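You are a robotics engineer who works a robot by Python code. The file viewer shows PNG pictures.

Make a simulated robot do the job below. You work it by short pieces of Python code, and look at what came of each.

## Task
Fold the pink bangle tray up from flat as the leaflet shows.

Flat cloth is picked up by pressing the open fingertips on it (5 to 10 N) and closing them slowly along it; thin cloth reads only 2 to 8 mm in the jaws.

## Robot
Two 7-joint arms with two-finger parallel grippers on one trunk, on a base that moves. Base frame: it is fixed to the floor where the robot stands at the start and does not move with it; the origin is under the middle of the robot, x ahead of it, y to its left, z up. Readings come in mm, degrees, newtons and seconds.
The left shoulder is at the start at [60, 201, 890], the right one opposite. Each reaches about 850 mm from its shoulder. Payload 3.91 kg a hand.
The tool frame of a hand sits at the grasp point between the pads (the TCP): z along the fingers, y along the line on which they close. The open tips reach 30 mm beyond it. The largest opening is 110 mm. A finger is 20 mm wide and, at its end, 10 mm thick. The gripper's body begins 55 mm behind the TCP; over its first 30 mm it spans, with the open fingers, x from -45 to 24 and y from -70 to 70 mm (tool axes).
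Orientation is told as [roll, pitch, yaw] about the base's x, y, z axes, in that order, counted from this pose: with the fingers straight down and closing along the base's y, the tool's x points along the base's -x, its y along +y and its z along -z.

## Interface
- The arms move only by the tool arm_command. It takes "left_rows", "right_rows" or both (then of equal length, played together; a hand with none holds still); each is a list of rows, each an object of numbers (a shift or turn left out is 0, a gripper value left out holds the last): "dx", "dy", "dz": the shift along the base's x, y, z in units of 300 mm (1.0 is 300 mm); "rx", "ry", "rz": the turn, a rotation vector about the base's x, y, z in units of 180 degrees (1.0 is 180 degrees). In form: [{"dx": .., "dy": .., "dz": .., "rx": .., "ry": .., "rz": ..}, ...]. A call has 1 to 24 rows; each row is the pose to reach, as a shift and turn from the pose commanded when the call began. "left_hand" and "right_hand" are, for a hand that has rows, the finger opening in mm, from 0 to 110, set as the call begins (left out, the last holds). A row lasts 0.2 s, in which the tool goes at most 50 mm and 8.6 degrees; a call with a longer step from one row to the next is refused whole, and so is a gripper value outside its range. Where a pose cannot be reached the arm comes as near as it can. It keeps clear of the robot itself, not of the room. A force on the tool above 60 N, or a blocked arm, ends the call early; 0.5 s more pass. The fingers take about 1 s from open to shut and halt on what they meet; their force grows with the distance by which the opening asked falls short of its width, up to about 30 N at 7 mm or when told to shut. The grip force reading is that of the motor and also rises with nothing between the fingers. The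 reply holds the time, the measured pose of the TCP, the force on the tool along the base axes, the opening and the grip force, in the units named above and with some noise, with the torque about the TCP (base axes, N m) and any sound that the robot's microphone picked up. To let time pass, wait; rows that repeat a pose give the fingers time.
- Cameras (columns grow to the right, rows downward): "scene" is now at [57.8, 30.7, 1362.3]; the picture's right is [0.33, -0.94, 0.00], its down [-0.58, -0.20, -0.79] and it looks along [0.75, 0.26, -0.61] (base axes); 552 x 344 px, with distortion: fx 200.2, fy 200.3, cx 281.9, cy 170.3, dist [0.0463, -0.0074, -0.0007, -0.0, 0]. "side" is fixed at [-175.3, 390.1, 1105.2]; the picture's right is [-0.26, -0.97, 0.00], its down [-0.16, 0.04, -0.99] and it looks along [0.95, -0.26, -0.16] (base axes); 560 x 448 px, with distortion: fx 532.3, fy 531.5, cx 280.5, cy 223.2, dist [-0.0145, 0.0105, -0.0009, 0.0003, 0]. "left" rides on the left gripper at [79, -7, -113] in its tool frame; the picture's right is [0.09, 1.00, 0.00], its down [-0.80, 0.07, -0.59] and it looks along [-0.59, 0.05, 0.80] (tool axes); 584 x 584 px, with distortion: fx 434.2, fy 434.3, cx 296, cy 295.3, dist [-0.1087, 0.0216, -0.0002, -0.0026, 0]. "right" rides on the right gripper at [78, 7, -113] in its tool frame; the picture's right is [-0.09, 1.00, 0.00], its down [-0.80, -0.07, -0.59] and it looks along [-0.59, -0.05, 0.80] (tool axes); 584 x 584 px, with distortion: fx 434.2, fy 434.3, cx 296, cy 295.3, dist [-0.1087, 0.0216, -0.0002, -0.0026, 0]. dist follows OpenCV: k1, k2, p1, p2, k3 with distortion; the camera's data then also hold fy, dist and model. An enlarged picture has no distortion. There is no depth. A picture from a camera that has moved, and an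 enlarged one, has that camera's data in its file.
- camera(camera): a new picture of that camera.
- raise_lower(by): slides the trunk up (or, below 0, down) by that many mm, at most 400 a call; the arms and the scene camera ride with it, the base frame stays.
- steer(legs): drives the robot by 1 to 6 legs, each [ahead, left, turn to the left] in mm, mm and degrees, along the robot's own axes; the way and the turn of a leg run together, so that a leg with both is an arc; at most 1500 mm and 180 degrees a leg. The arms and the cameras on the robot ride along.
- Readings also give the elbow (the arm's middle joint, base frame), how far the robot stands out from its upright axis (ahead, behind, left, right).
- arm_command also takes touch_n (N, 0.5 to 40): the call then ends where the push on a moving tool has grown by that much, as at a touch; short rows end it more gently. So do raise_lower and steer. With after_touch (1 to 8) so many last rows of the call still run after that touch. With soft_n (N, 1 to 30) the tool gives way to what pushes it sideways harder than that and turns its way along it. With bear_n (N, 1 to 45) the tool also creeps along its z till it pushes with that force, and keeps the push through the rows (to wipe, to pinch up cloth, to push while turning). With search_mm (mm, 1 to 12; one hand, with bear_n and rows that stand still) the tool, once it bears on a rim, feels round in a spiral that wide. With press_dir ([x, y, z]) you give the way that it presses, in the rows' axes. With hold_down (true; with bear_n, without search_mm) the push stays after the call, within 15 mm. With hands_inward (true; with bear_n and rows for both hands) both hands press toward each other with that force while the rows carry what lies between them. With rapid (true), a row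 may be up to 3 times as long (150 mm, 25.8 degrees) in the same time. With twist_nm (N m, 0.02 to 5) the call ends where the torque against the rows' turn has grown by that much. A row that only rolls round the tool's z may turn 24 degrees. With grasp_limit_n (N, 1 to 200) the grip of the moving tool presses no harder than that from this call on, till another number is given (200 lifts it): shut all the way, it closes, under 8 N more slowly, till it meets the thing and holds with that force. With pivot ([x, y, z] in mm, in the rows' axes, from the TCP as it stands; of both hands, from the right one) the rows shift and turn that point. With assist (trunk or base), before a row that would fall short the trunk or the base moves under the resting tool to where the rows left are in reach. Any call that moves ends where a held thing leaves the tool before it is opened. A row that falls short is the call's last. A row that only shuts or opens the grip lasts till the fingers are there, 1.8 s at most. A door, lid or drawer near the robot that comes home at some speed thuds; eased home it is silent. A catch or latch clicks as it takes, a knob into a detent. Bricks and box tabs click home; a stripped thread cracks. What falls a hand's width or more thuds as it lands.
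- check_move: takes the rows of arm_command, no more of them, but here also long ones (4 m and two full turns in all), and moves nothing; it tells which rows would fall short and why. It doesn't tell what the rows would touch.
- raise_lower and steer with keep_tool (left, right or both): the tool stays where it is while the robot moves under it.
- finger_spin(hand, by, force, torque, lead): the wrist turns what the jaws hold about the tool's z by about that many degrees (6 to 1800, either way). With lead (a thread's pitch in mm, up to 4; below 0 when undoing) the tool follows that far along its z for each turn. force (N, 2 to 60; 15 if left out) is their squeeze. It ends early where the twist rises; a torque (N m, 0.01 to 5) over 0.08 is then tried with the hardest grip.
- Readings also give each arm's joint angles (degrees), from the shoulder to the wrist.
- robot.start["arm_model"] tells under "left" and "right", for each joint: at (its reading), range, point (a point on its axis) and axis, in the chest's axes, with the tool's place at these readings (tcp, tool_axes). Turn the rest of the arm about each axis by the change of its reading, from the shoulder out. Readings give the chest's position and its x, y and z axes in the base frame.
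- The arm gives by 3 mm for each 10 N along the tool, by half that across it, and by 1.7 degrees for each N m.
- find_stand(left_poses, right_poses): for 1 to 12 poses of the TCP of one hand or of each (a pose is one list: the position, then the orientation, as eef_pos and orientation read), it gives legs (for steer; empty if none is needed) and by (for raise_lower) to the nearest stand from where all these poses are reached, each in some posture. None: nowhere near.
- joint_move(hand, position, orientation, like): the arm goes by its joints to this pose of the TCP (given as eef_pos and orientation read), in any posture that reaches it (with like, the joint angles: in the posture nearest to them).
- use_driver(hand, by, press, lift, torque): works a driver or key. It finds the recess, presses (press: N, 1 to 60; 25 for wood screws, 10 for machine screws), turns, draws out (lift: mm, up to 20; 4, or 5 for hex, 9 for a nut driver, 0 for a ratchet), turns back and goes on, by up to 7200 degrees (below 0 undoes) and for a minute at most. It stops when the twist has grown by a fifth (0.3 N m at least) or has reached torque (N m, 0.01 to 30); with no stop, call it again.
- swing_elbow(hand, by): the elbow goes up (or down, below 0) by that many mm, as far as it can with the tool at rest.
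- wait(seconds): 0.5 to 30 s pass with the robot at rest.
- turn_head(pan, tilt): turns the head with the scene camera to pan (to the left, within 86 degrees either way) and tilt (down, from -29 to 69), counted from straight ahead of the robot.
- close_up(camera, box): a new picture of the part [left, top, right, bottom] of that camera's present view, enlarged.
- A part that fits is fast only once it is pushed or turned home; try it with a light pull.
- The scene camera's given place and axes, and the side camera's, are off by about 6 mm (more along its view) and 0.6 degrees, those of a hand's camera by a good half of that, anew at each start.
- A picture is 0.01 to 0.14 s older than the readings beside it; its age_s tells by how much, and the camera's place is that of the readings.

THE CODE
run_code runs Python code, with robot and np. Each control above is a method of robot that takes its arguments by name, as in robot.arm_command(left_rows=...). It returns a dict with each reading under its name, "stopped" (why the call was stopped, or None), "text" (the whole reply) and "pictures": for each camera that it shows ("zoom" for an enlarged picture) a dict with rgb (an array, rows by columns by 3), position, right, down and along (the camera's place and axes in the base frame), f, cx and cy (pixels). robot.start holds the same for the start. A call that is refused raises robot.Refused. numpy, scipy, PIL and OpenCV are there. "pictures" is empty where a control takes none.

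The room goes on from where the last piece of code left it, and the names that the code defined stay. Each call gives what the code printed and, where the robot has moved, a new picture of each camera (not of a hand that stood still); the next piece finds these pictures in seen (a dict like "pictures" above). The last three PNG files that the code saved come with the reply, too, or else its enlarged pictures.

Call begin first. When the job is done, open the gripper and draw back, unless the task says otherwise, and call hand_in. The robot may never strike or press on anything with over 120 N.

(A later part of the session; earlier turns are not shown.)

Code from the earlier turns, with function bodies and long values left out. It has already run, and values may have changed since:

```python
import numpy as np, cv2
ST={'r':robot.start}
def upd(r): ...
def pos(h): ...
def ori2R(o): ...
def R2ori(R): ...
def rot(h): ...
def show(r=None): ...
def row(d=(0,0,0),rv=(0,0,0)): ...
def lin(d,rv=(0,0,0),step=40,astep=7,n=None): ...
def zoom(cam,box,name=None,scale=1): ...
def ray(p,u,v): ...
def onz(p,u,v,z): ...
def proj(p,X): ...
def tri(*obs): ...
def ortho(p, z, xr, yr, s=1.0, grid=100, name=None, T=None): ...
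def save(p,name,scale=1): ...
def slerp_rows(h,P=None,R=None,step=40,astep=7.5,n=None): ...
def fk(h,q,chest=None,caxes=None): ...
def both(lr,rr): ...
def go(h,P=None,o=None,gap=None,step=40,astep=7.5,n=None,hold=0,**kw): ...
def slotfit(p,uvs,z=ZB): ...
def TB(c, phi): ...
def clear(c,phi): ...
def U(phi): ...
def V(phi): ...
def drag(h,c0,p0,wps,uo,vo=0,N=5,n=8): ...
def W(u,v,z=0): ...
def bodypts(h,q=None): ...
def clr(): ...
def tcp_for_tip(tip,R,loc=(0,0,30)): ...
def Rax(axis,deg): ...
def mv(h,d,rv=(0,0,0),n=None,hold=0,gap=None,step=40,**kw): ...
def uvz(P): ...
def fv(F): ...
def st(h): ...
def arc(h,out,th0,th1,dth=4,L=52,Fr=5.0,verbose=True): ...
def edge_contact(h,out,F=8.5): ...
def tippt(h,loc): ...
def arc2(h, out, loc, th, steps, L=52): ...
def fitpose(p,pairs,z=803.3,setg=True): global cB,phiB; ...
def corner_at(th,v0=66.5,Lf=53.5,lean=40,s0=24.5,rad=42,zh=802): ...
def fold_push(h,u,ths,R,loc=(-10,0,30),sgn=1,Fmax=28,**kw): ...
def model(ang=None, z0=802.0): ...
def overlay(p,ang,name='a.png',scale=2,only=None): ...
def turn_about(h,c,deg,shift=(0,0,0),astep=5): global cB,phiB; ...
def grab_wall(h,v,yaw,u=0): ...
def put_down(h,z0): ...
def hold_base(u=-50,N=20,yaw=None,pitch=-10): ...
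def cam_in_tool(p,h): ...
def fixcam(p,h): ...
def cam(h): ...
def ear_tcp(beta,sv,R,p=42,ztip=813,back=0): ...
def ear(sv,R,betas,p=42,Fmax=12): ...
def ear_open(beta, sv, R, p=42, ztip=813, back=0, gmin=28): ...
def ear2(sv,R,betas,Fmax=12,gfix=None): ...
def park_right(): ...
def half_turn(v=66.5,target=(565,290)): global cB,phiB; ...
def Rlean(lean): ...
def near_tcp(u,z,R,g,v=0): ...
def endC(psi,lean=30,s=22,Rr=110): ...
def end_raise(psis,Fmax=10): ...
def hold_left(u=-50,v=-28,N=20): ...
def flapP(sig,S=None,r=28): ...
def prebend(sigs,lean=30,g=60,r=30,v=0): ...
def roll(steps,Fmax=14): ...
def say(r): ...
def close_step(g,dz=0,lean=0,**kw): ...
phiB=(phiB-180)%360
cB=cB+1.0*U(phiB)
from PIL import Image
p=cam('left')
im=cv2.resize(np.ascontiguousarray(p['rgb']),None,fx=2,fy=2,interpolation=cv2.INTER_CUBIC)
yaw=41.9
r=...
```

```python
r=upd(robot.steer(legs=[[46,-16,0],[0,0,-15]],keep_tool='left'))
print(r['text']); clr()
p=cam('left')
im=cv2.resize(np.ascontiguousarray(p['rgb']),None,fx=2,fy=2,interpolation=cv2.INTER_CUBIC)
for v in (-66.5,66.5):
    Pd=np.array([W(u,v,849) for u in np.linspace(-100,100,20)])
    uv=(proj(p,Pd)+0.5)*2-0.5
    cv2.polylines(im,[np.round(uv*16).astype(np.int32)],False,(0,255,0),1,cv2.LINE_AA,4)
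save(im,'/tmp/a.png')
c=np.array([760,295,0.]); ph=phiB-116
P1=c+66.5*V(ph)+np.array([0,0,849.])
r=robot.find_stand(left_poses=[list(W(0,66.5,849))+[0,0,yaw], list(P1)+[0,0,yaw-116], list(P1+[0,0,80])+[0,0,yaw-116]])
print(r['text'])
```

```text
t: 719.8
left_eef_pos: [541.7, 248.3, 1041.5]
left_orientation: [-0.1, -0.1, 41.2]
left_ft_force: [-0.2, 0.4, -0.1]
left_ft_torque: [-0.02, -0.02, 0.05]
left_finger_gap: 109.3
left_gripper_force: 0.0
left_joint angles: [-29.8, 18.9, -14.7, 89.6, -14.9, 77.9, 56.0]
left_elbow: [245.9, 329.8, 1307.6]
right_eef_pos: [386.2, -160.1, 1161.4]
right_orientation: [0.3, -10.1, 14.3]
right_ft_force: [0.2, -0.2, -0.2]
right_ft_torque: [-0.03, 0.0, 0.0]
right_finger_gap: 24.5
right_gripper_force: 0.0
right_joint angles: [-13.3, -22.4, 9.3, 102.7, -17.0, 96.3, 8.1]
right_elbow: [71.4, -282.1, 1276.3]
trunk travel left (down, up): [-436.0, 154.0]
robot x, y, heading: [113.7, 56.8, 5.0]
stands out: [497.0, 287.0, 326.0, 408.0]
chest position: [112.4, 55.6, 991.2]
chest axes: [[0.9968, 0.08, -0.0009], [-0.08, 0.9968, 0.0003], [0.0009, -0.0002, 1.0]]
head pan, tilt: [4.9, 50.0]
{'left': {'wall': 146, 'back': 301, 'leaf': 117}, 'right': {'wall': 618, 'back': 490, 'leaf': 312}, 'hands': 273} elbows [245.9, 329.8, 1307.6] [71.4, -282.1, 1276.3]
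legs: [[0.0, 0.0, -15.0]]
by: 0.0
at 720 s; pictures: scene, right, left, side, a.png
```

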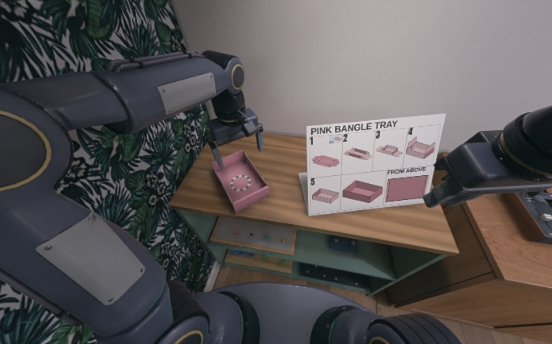

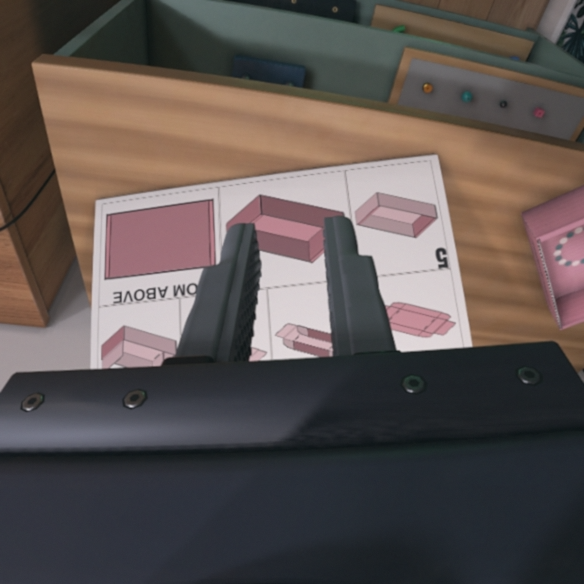

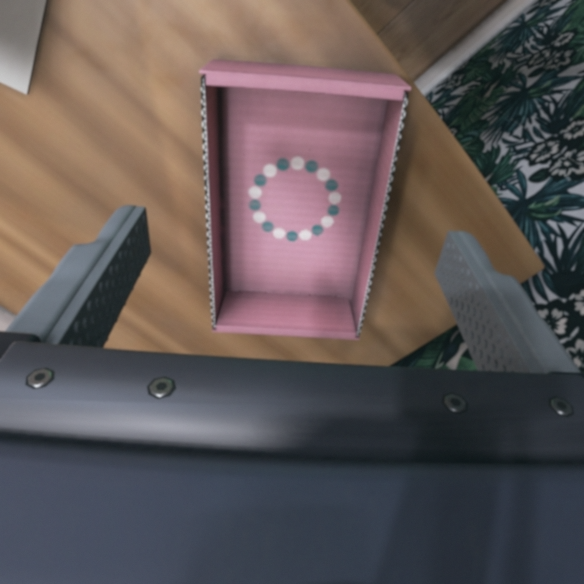

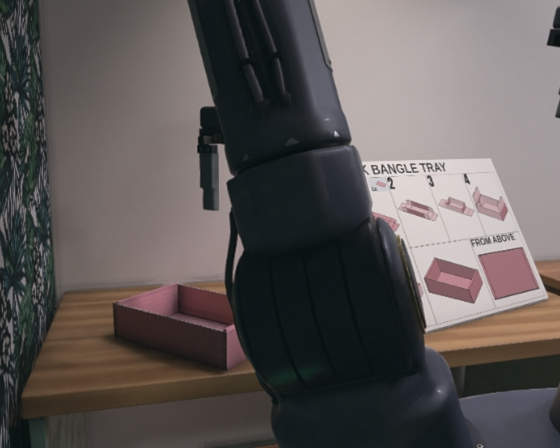

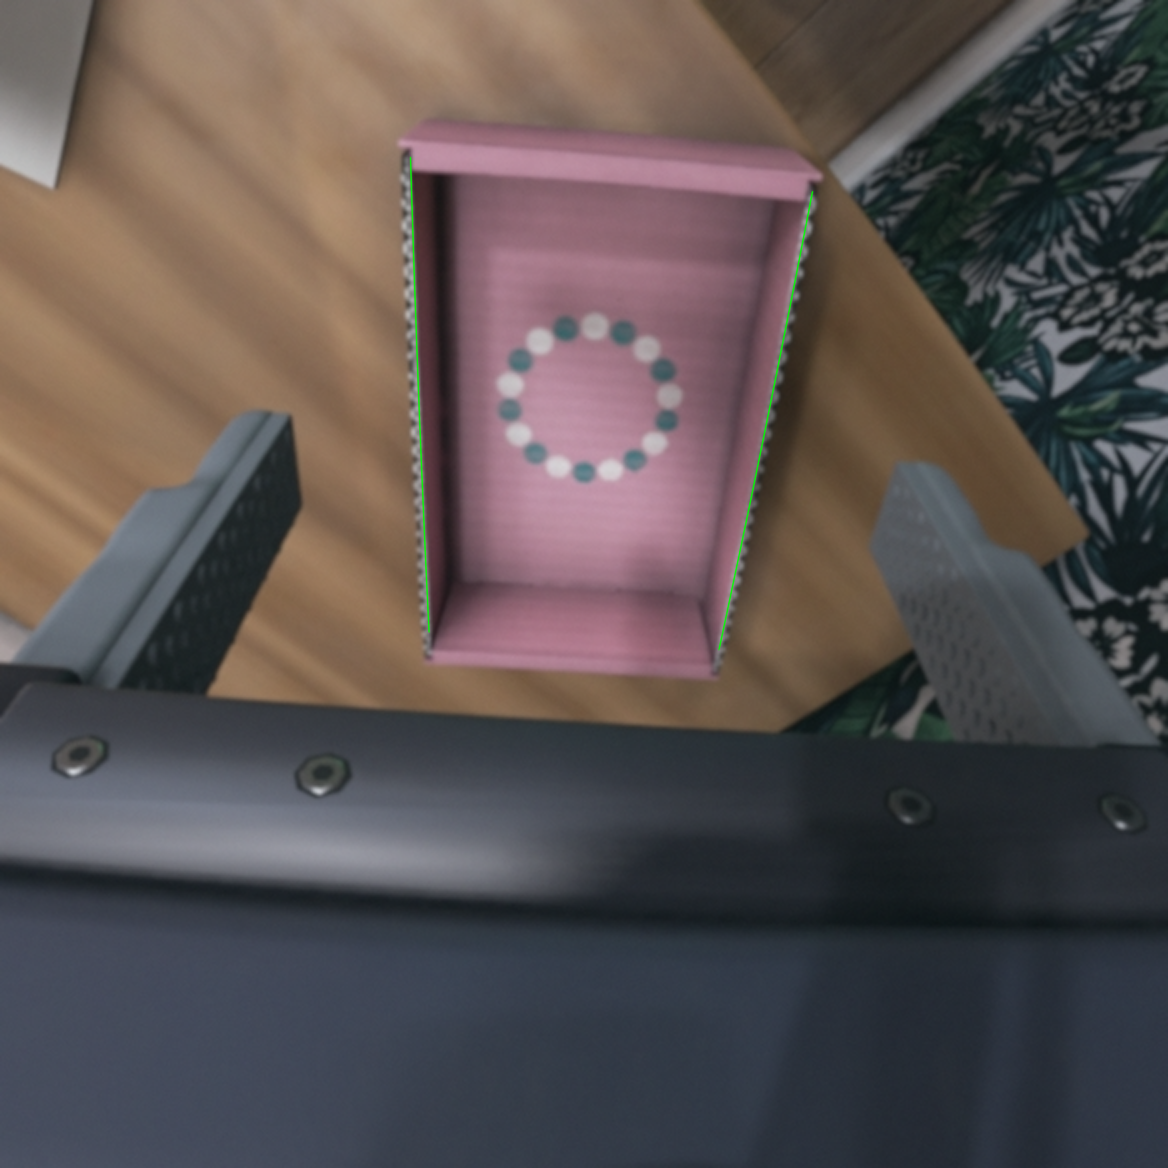

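```python
r=go('left',W(0,66.5,930),[0,0,yaw],gap=40,step=25); st('left'); clr()
P=pos('left')
rows=[row(W(0,66.5,849)-P,[0,0,0]),row(W(0,66.5,879)-P,[0,0,0])]
for t in np.linspace(0.1,1,10):
    c=cB+(np.array([760,295,0.])-cB)*t
    rows.append(row(c+66.5*V(phiB-116*t)+np.array([0,0,879])-P,[0,0,-116*t]))
rows.append(row(c+66.5*V(phiB-116)+np.array([0,0,849])-P,[0,0,-116]))
rows.append(row(c+66.5*V(phiB-116)+np.array([0,0,930])-P,[0,0,-116]))
print(robot.check_move(left_rows=rows)['text'])
# corner clearances during carry
for t in np.linspace(0,1,11):
    c=cB+(np.array([760,295,0.])-cB)*t; ph=phiB-116*t
    C=np.array([c+a*112*U(ph)+b*70*V(ph) for a in(-1,1) for b in(-1,1)])
    print(round(t,1),C[:,0].max().round(),C[:,1].min().round(),C[:,1].max().round())
```

```text
left uvz [ -1.1  67.2 928. ] F(uvz) [-0.3 -0.   0.5] ori [-0.1, 0.1, 41.8] gap 56.1
{'left': {'wall': 177, 'back': 201, 'leaf': 107}, 'right': {'wall': 618, 'back': 490, 'leaf': 312}, 'hands': 279} elbows [354.4, 297.8, 1260.4] [71.4, -282.1, 1276.3]
every row is in reach
0.0 726.0 175.0 429.0
0.1 745.0 185.0 419.0
0.2 758.0 199.0 403.0
0.3 765.0 217.0 383.0
0.4 779.0 221.0 378.0
0.5 805.0 200.0 397.0
0.6 826.0 184.0 412.0
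0.7 842.0 172.0 422.0
0.8 852.0 165.0 428.0
0.9 857.0 164.0 427.0
1.0 858.0 168.0 422.0
at 722 s; pictures: scene, left, side
```

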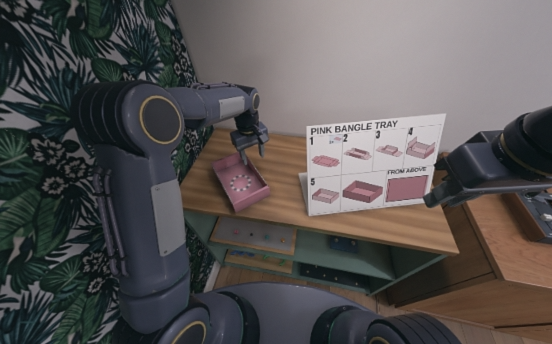

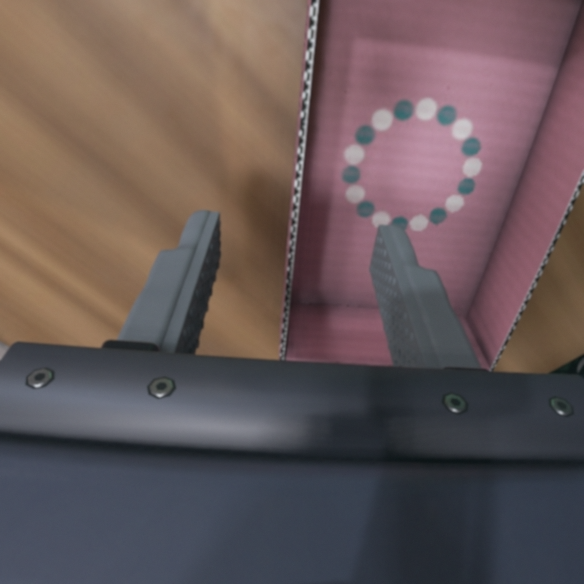

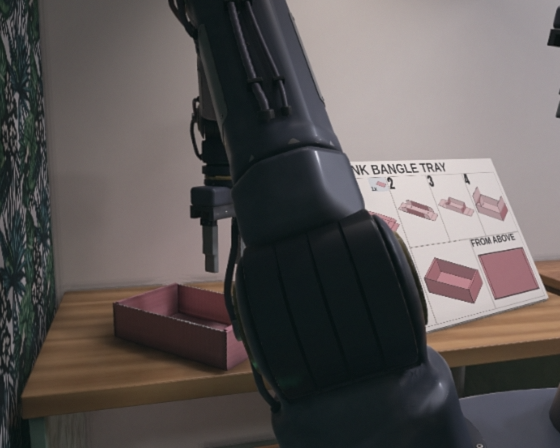

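```python
z0=grab_wall('left',66.5,yaw); clr()
r=mv('left',[0,0,25],n=4,hold=2); st('left'); print(z0)
```

```text
left uvz [ -0.1  68.4 850.1] F(uvz) [-0.5  1.   2.5] ori [0.0, -0.4, 42.0] gap 2.6
{'left': {'wall': 183, 'back': 201, 'leaf': 110}, 'right': {'wall': 618, 'back': 490, 'leaf': 312}, 'hands': 279} elbows [386.0, 291.2, 1234.7] [71.4, -282.1, 1276.3]
left uvz [ -0.   67.9 875.5] F(uvz) [-0.2  0.7 -0.8] ori [-0.1, -0.4, 42.0] gap 2.6
850.1
at 729 s; pictures: scene, left, side
```

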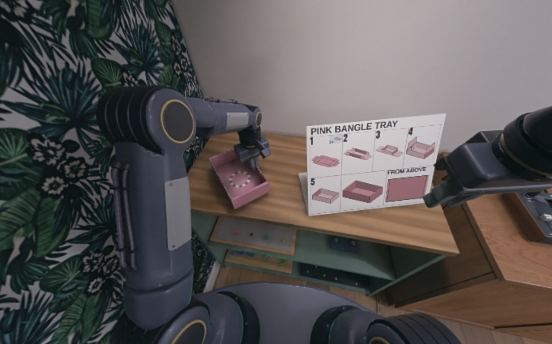

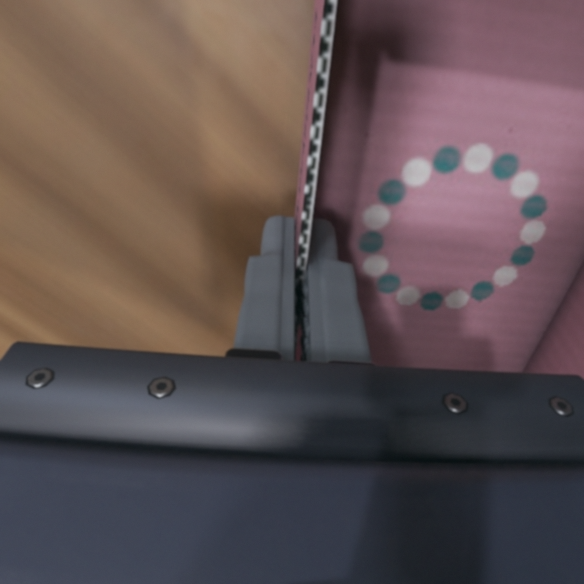

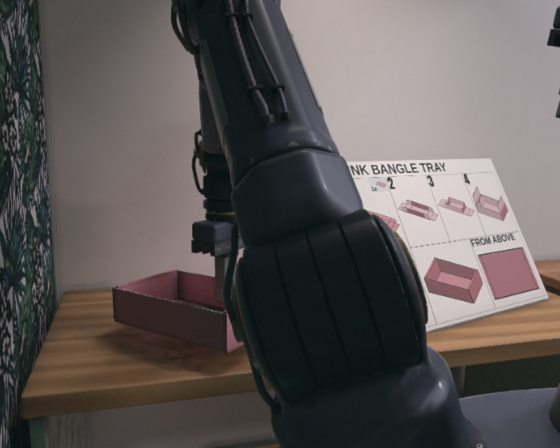

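```python
sh=(np.array([760,295,0.])-cB)/2
r=turn_about('left',cB,-58,shift=sh,astep=4); st('left'); clr()
if not r['stopped']:
    r=turn_about('left',cB,-58,shift=sh,astep=4); st('left'); clr()
print(cB,phiB)
```

```text
left uvz [  0.6  66.9 875.3] F(uvz) [-0.3 -0.1  0.3] ori [-0.2, -0.1, -16.2] gap 2.6
{'left': {'wall': 158, 'back': 201, 'leaf': 102}, 'right': {'wall': 617, 'back': 491, 'leaf': 312}, 'hands': 279} elbows [394.3, 314.9, 1226.7] [71.4, -282.1, 1276.3]
left uvz [ -1.4  68.5 875.5] F(uvz) [0.1 0.3 0.1] ori [0.0, -0.3, -73.9] gap 2.6
{'left': {'wall': 119, 'back': 138, 'leaf': 155}, 'right': {'wall': 617, 'back': 491, 'leaf': 312}, 'hands': 279} elbows [410.9, 352.9, 1190.4] [71.1, -285.6, 1276.8]
[760. 295.   0.] 105.86630860006119
at 736 s; pictures: scene, left, side
```

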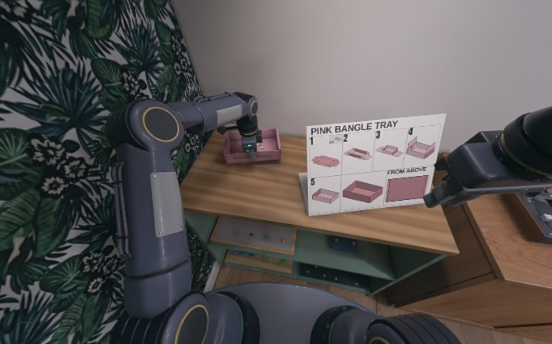

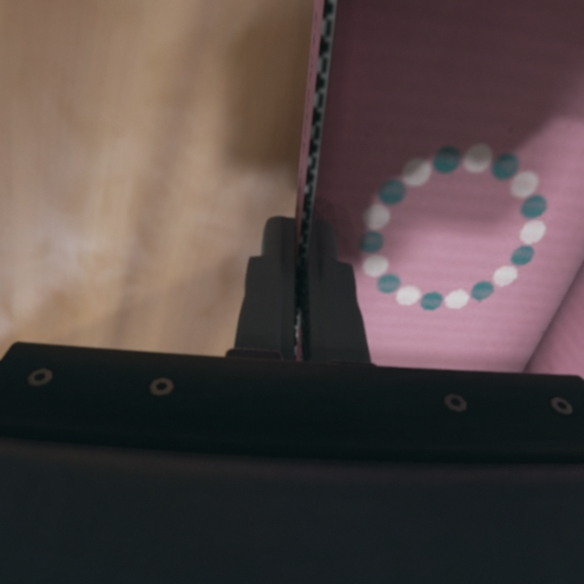

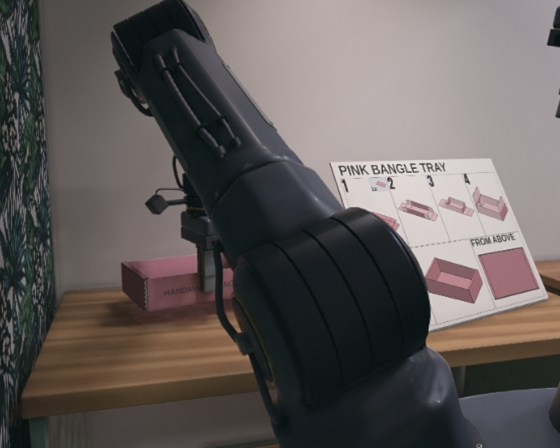

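```python
put_down('left',z0); st('left'); clr()
r=go('left',W(20,66,1000),[0,0,-74],gap=110,step=25,hold=3); st('left'); clr()
```

```text
left uvz [ -0.9  67.5 850.2] F(uvz) [ 0.6 -0.5  0. ] ori [-0.2, -0.4, -73.9] gap 2.6
left uvz [ -1.5  67.6 919.3] F(uvz) [-0.2 -0.7  0.4] ori [-0.1, -0.3, -74.4] gap 40.5
{'left': {'wall': 122, 'back': 138, 'leaf': 152}, 'right': {'wall': 617, 'back': 491, 'leaf': 312}, 'hands': 279} elbows [399.7, 349.8, 1205.7] [73.4, -283.6, 1275.8]
left uvz [ 20.8  65.9 999.9] F(uvz) [-0.1  0.2  0.2] ori [-0.2, 0.1, -74.0] gap 110.1
{'left': {'wall': 121, 'back': 141, 'leaf': 159}, 'right': {'wall': 617, 'back': 491, 'leaf': 312}, 'hands': 279} elbows [383.7, 348.8, 1225.9] [73.4, -283.6, 1275.8]
at 742 s; pictures: scene, left, side
```

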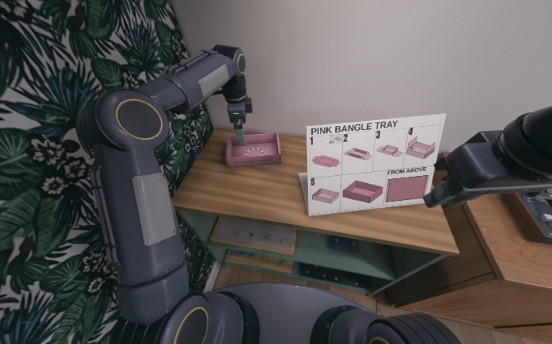

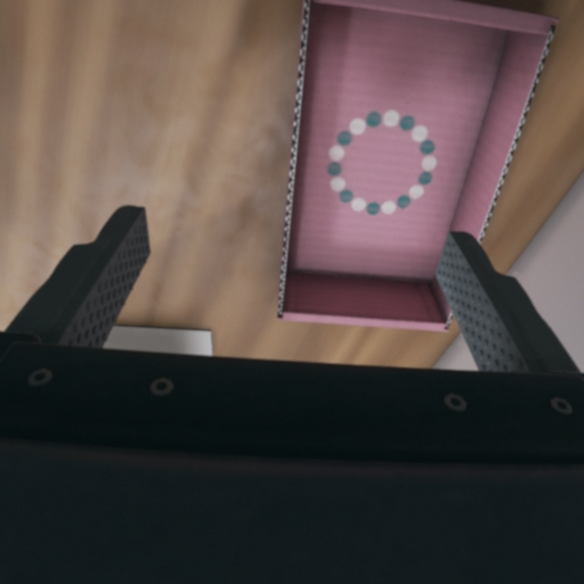

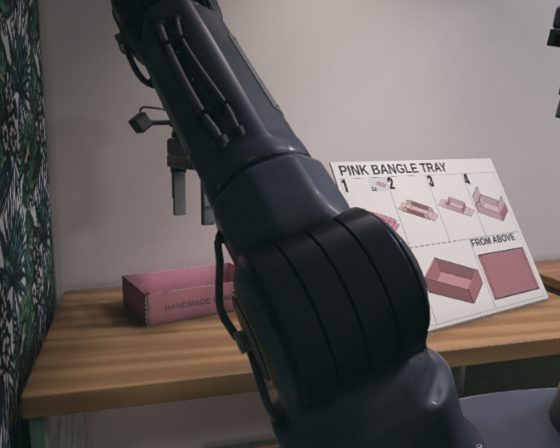

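```python
r=go('left',W(30,25,1010),[0,0,-74],step=25,hold=2); clr()
zoom('left',[170,170,470,380],'/tmp/e1.png',1.5)
# tilt so the camera looks nearly straight down on the tray
R0=ori2R([0,0,-74])
for s in (1,-1):
    R=Rax(V(phiB),s*36)@R0
    print(s,(R@np.array([-0.59,0.05,0.80])).round(2))
```

```text
{'left': {'wall': 119, 'back': 106, 'leaf': 184}, 'right': {'wall': 617, 'back': 491, 'leaf': 313}, 'hands': 279} elbows [416.4, 339.7, 1195.4] [75.6, -281.6, 1276.3]
1 [ 0.3 -0.9 -0.3]
-1 [ 0.1  0.  -1. ]
at 743 s; pictures: scene, left, side, e1.png
```

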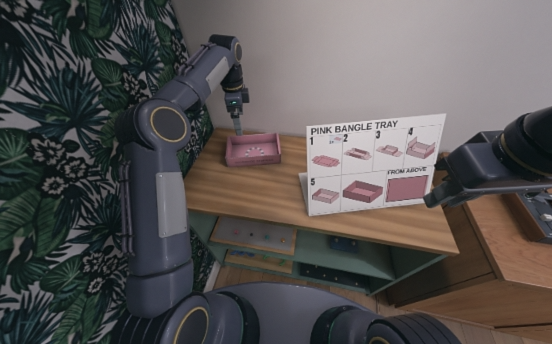

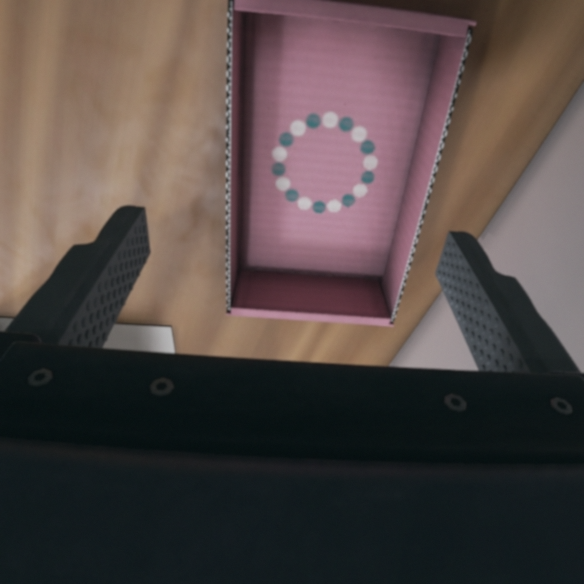

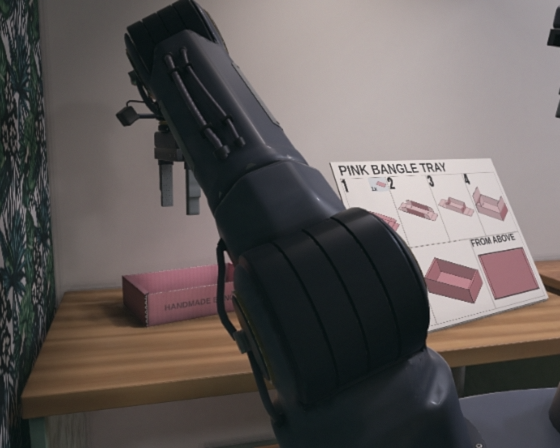

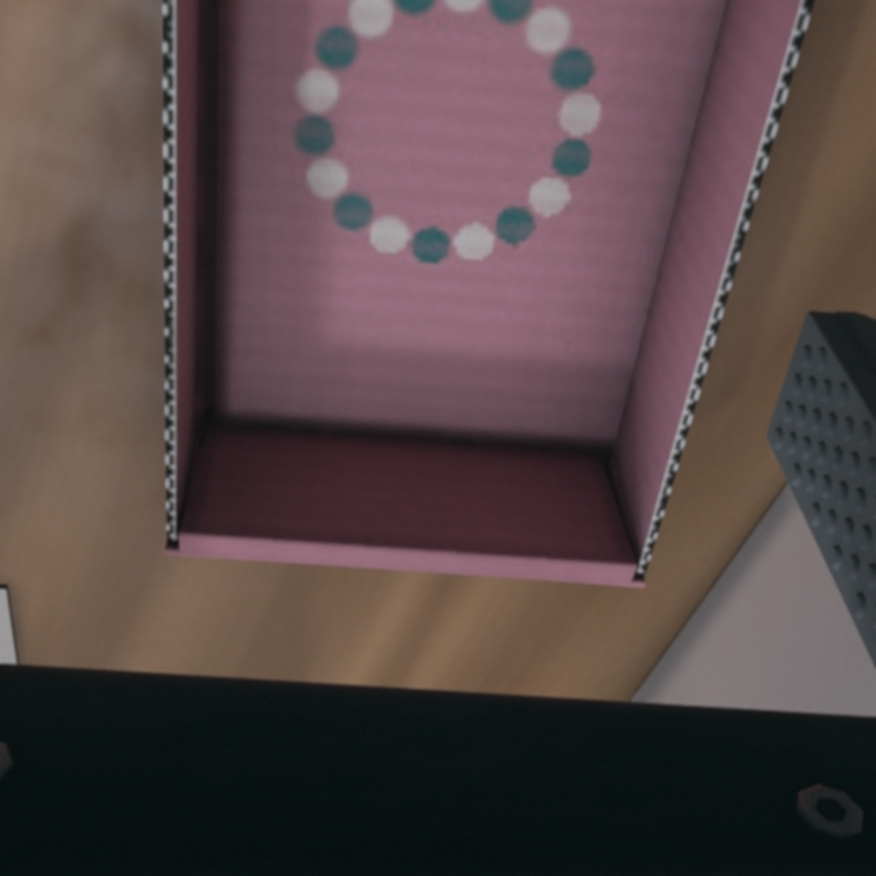

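```python
r=go('left',[600,290,1080],[0,0,-40],step=25,astep=5); clr()
r=go('left',[440,270,1120],[0,0,0],step=25,astep=5); clr()
r=mv('right',[0,0,0],gap=110,hold=5); clr()
r=upd(robot.wait(seconds=10)); print(r['text'])
zoom('scene',[210,115,300,185],'/tmp/f1.png',1.6)
zoom('side',[100,240,280,350],'/tmp/f2.png',1.6)
zoom('scene',[295,105,455,220],'/tmp/f3.png',1.8)
```

```text
{'left': {'wall': 117, 'back': 245, 'leaf': 159}, 'right': {'wall': 616, 'back': 491, 'leaf': 312}, 'hands': 279} elbows [293.4, 352.7, 1285.6] [75.1, -283.2, 1275.8]
{'left': {'wall': 95, 'back': 427, 'leaf': 224}, 'right': {'wall': 616, 'back': 490, 'leaf': 311}, 'hands': 269} elbows [146.5, 377.6, 1313.7] [75.1, -283.2, 1275.8]
{'left': {'wall': 95, 'back': 427, 'leaf': 226}, 'right': {'wall': 617, 'back': 491, 'leaf': 313}, 'hands': 270} elbows [146.5, 377.6, 1313.7] [74.8, -283.9, 1275.7]
t: 759.8
left_eef_pos: [440.3, 271.1, 1121.4]
left_orientation: [0.3, -0.1, -0.2]
left_ft_force: [-0.3, 0.3, -0.4]
left_mean force: [0.01, 0.11, 0.0]
left_ft_torque: [0.0, -0.01, 0.01]
left_finger_gap: 110.1
left_gripper_force: 0.1
left_joint angles: [-17.9, -0.1, 6.6, 95.3, -18.6, 93.1, 20.0]
left_elbow: [146.5, 377.6, 1313.7]
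right_eef_pos: [384.0, -159.3, 1162.0]
right_orientation: [0.4, -10.1, 14.3]
right_ft_force: [1.1, 0.9, 0.3]
right_mean force: [-0.04, 0.02, -0.02]
right_ft_torque: [0.01, -0.01, 0.03]
right_finger_gap: 109.9
right_gripper_force: 0.1
right_joint angles: [-13.3, -22.6, 9.2, 102.6, -17.0, 96.6, 7.9]
right_elbow: [74.0, -282.8, 1274.1]
trunk travel left (down, up): [-436.0, 154.0]
robot x, y, heading: [113.7, 56.8, 5.0]
stands out: [393.0, 287.0, 391.0, 408.0]
chest position: [112.9, 56.9, 991.4]
chest axes: [[0.9967, 0.0806, -0.0006], [-0.0806, 0.9967, 0.0001], [0.0006, -0.0001, 1.0]]
head pan, tilt: [4.9, 50.0]
at 760 s; pictures: scene, right, left, side, f1.png, f2.png, f3.png
```

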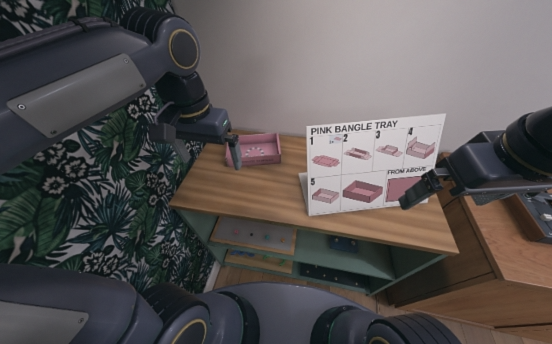

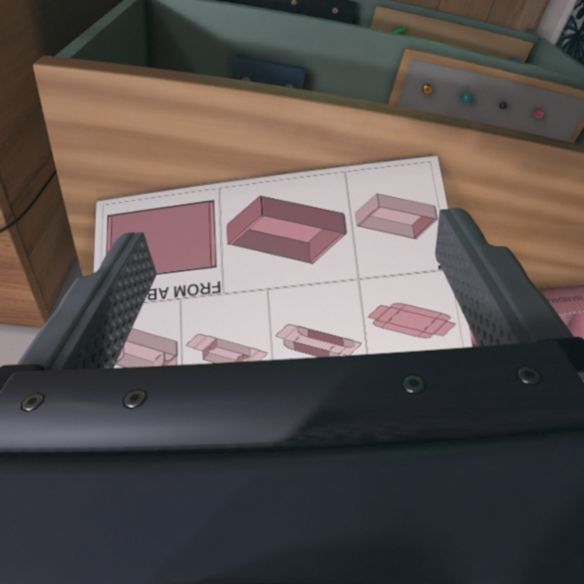

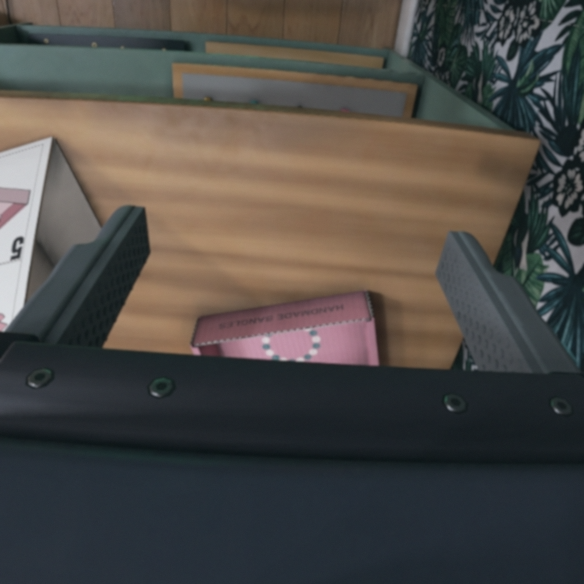

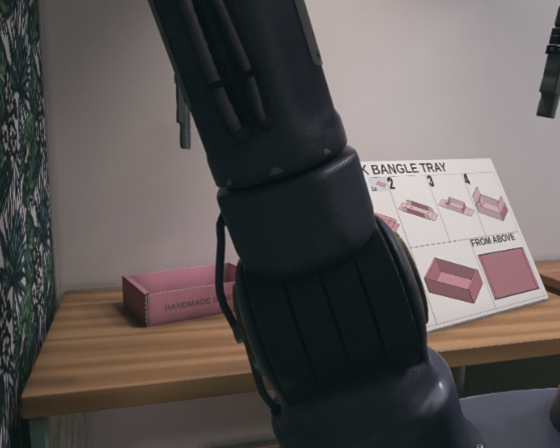

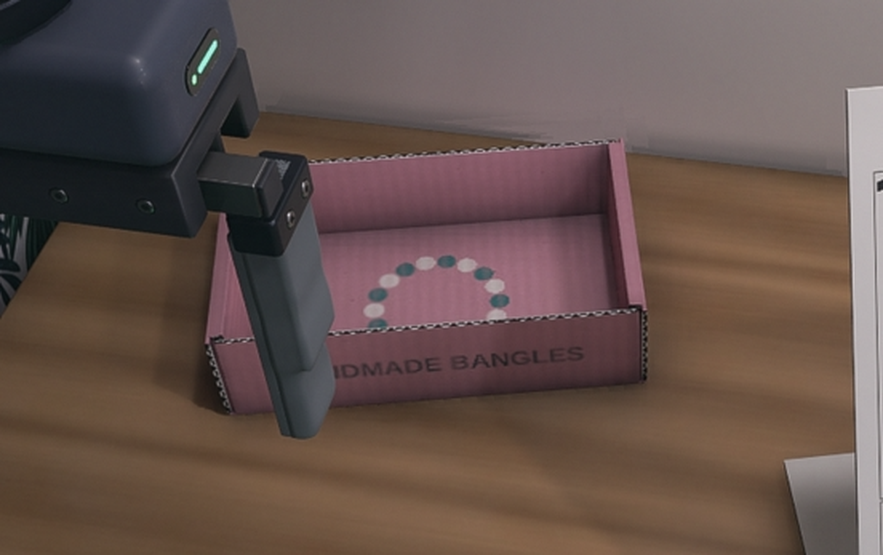

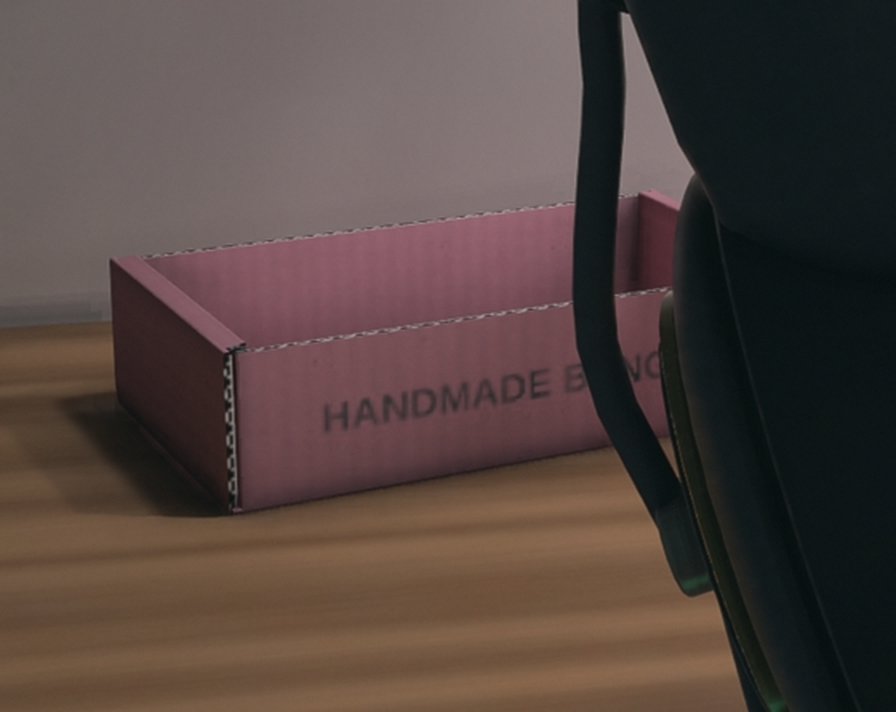

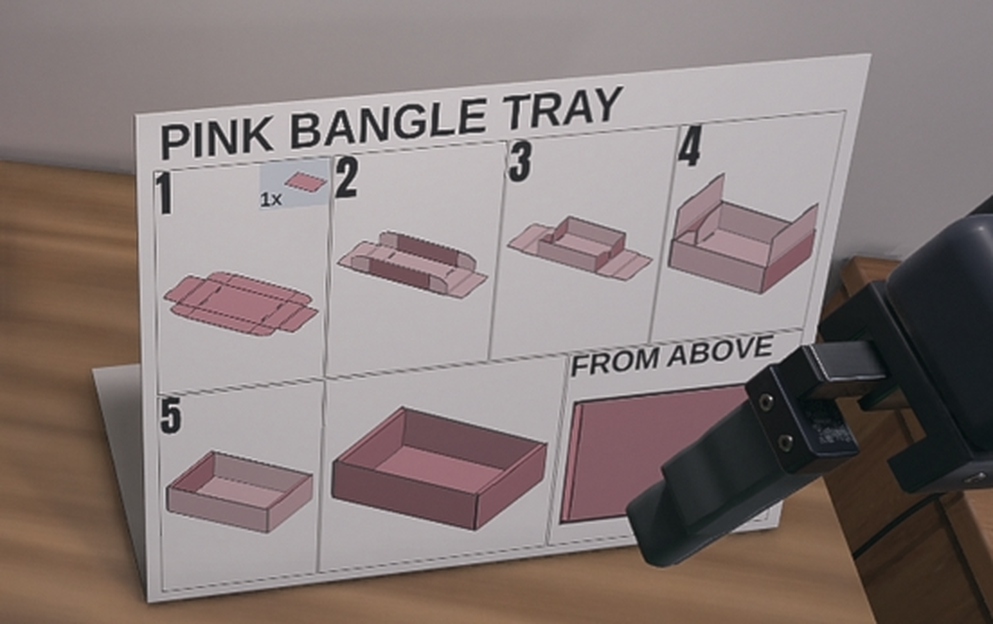

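Request:
hand_in()

```text
Handed in.
```

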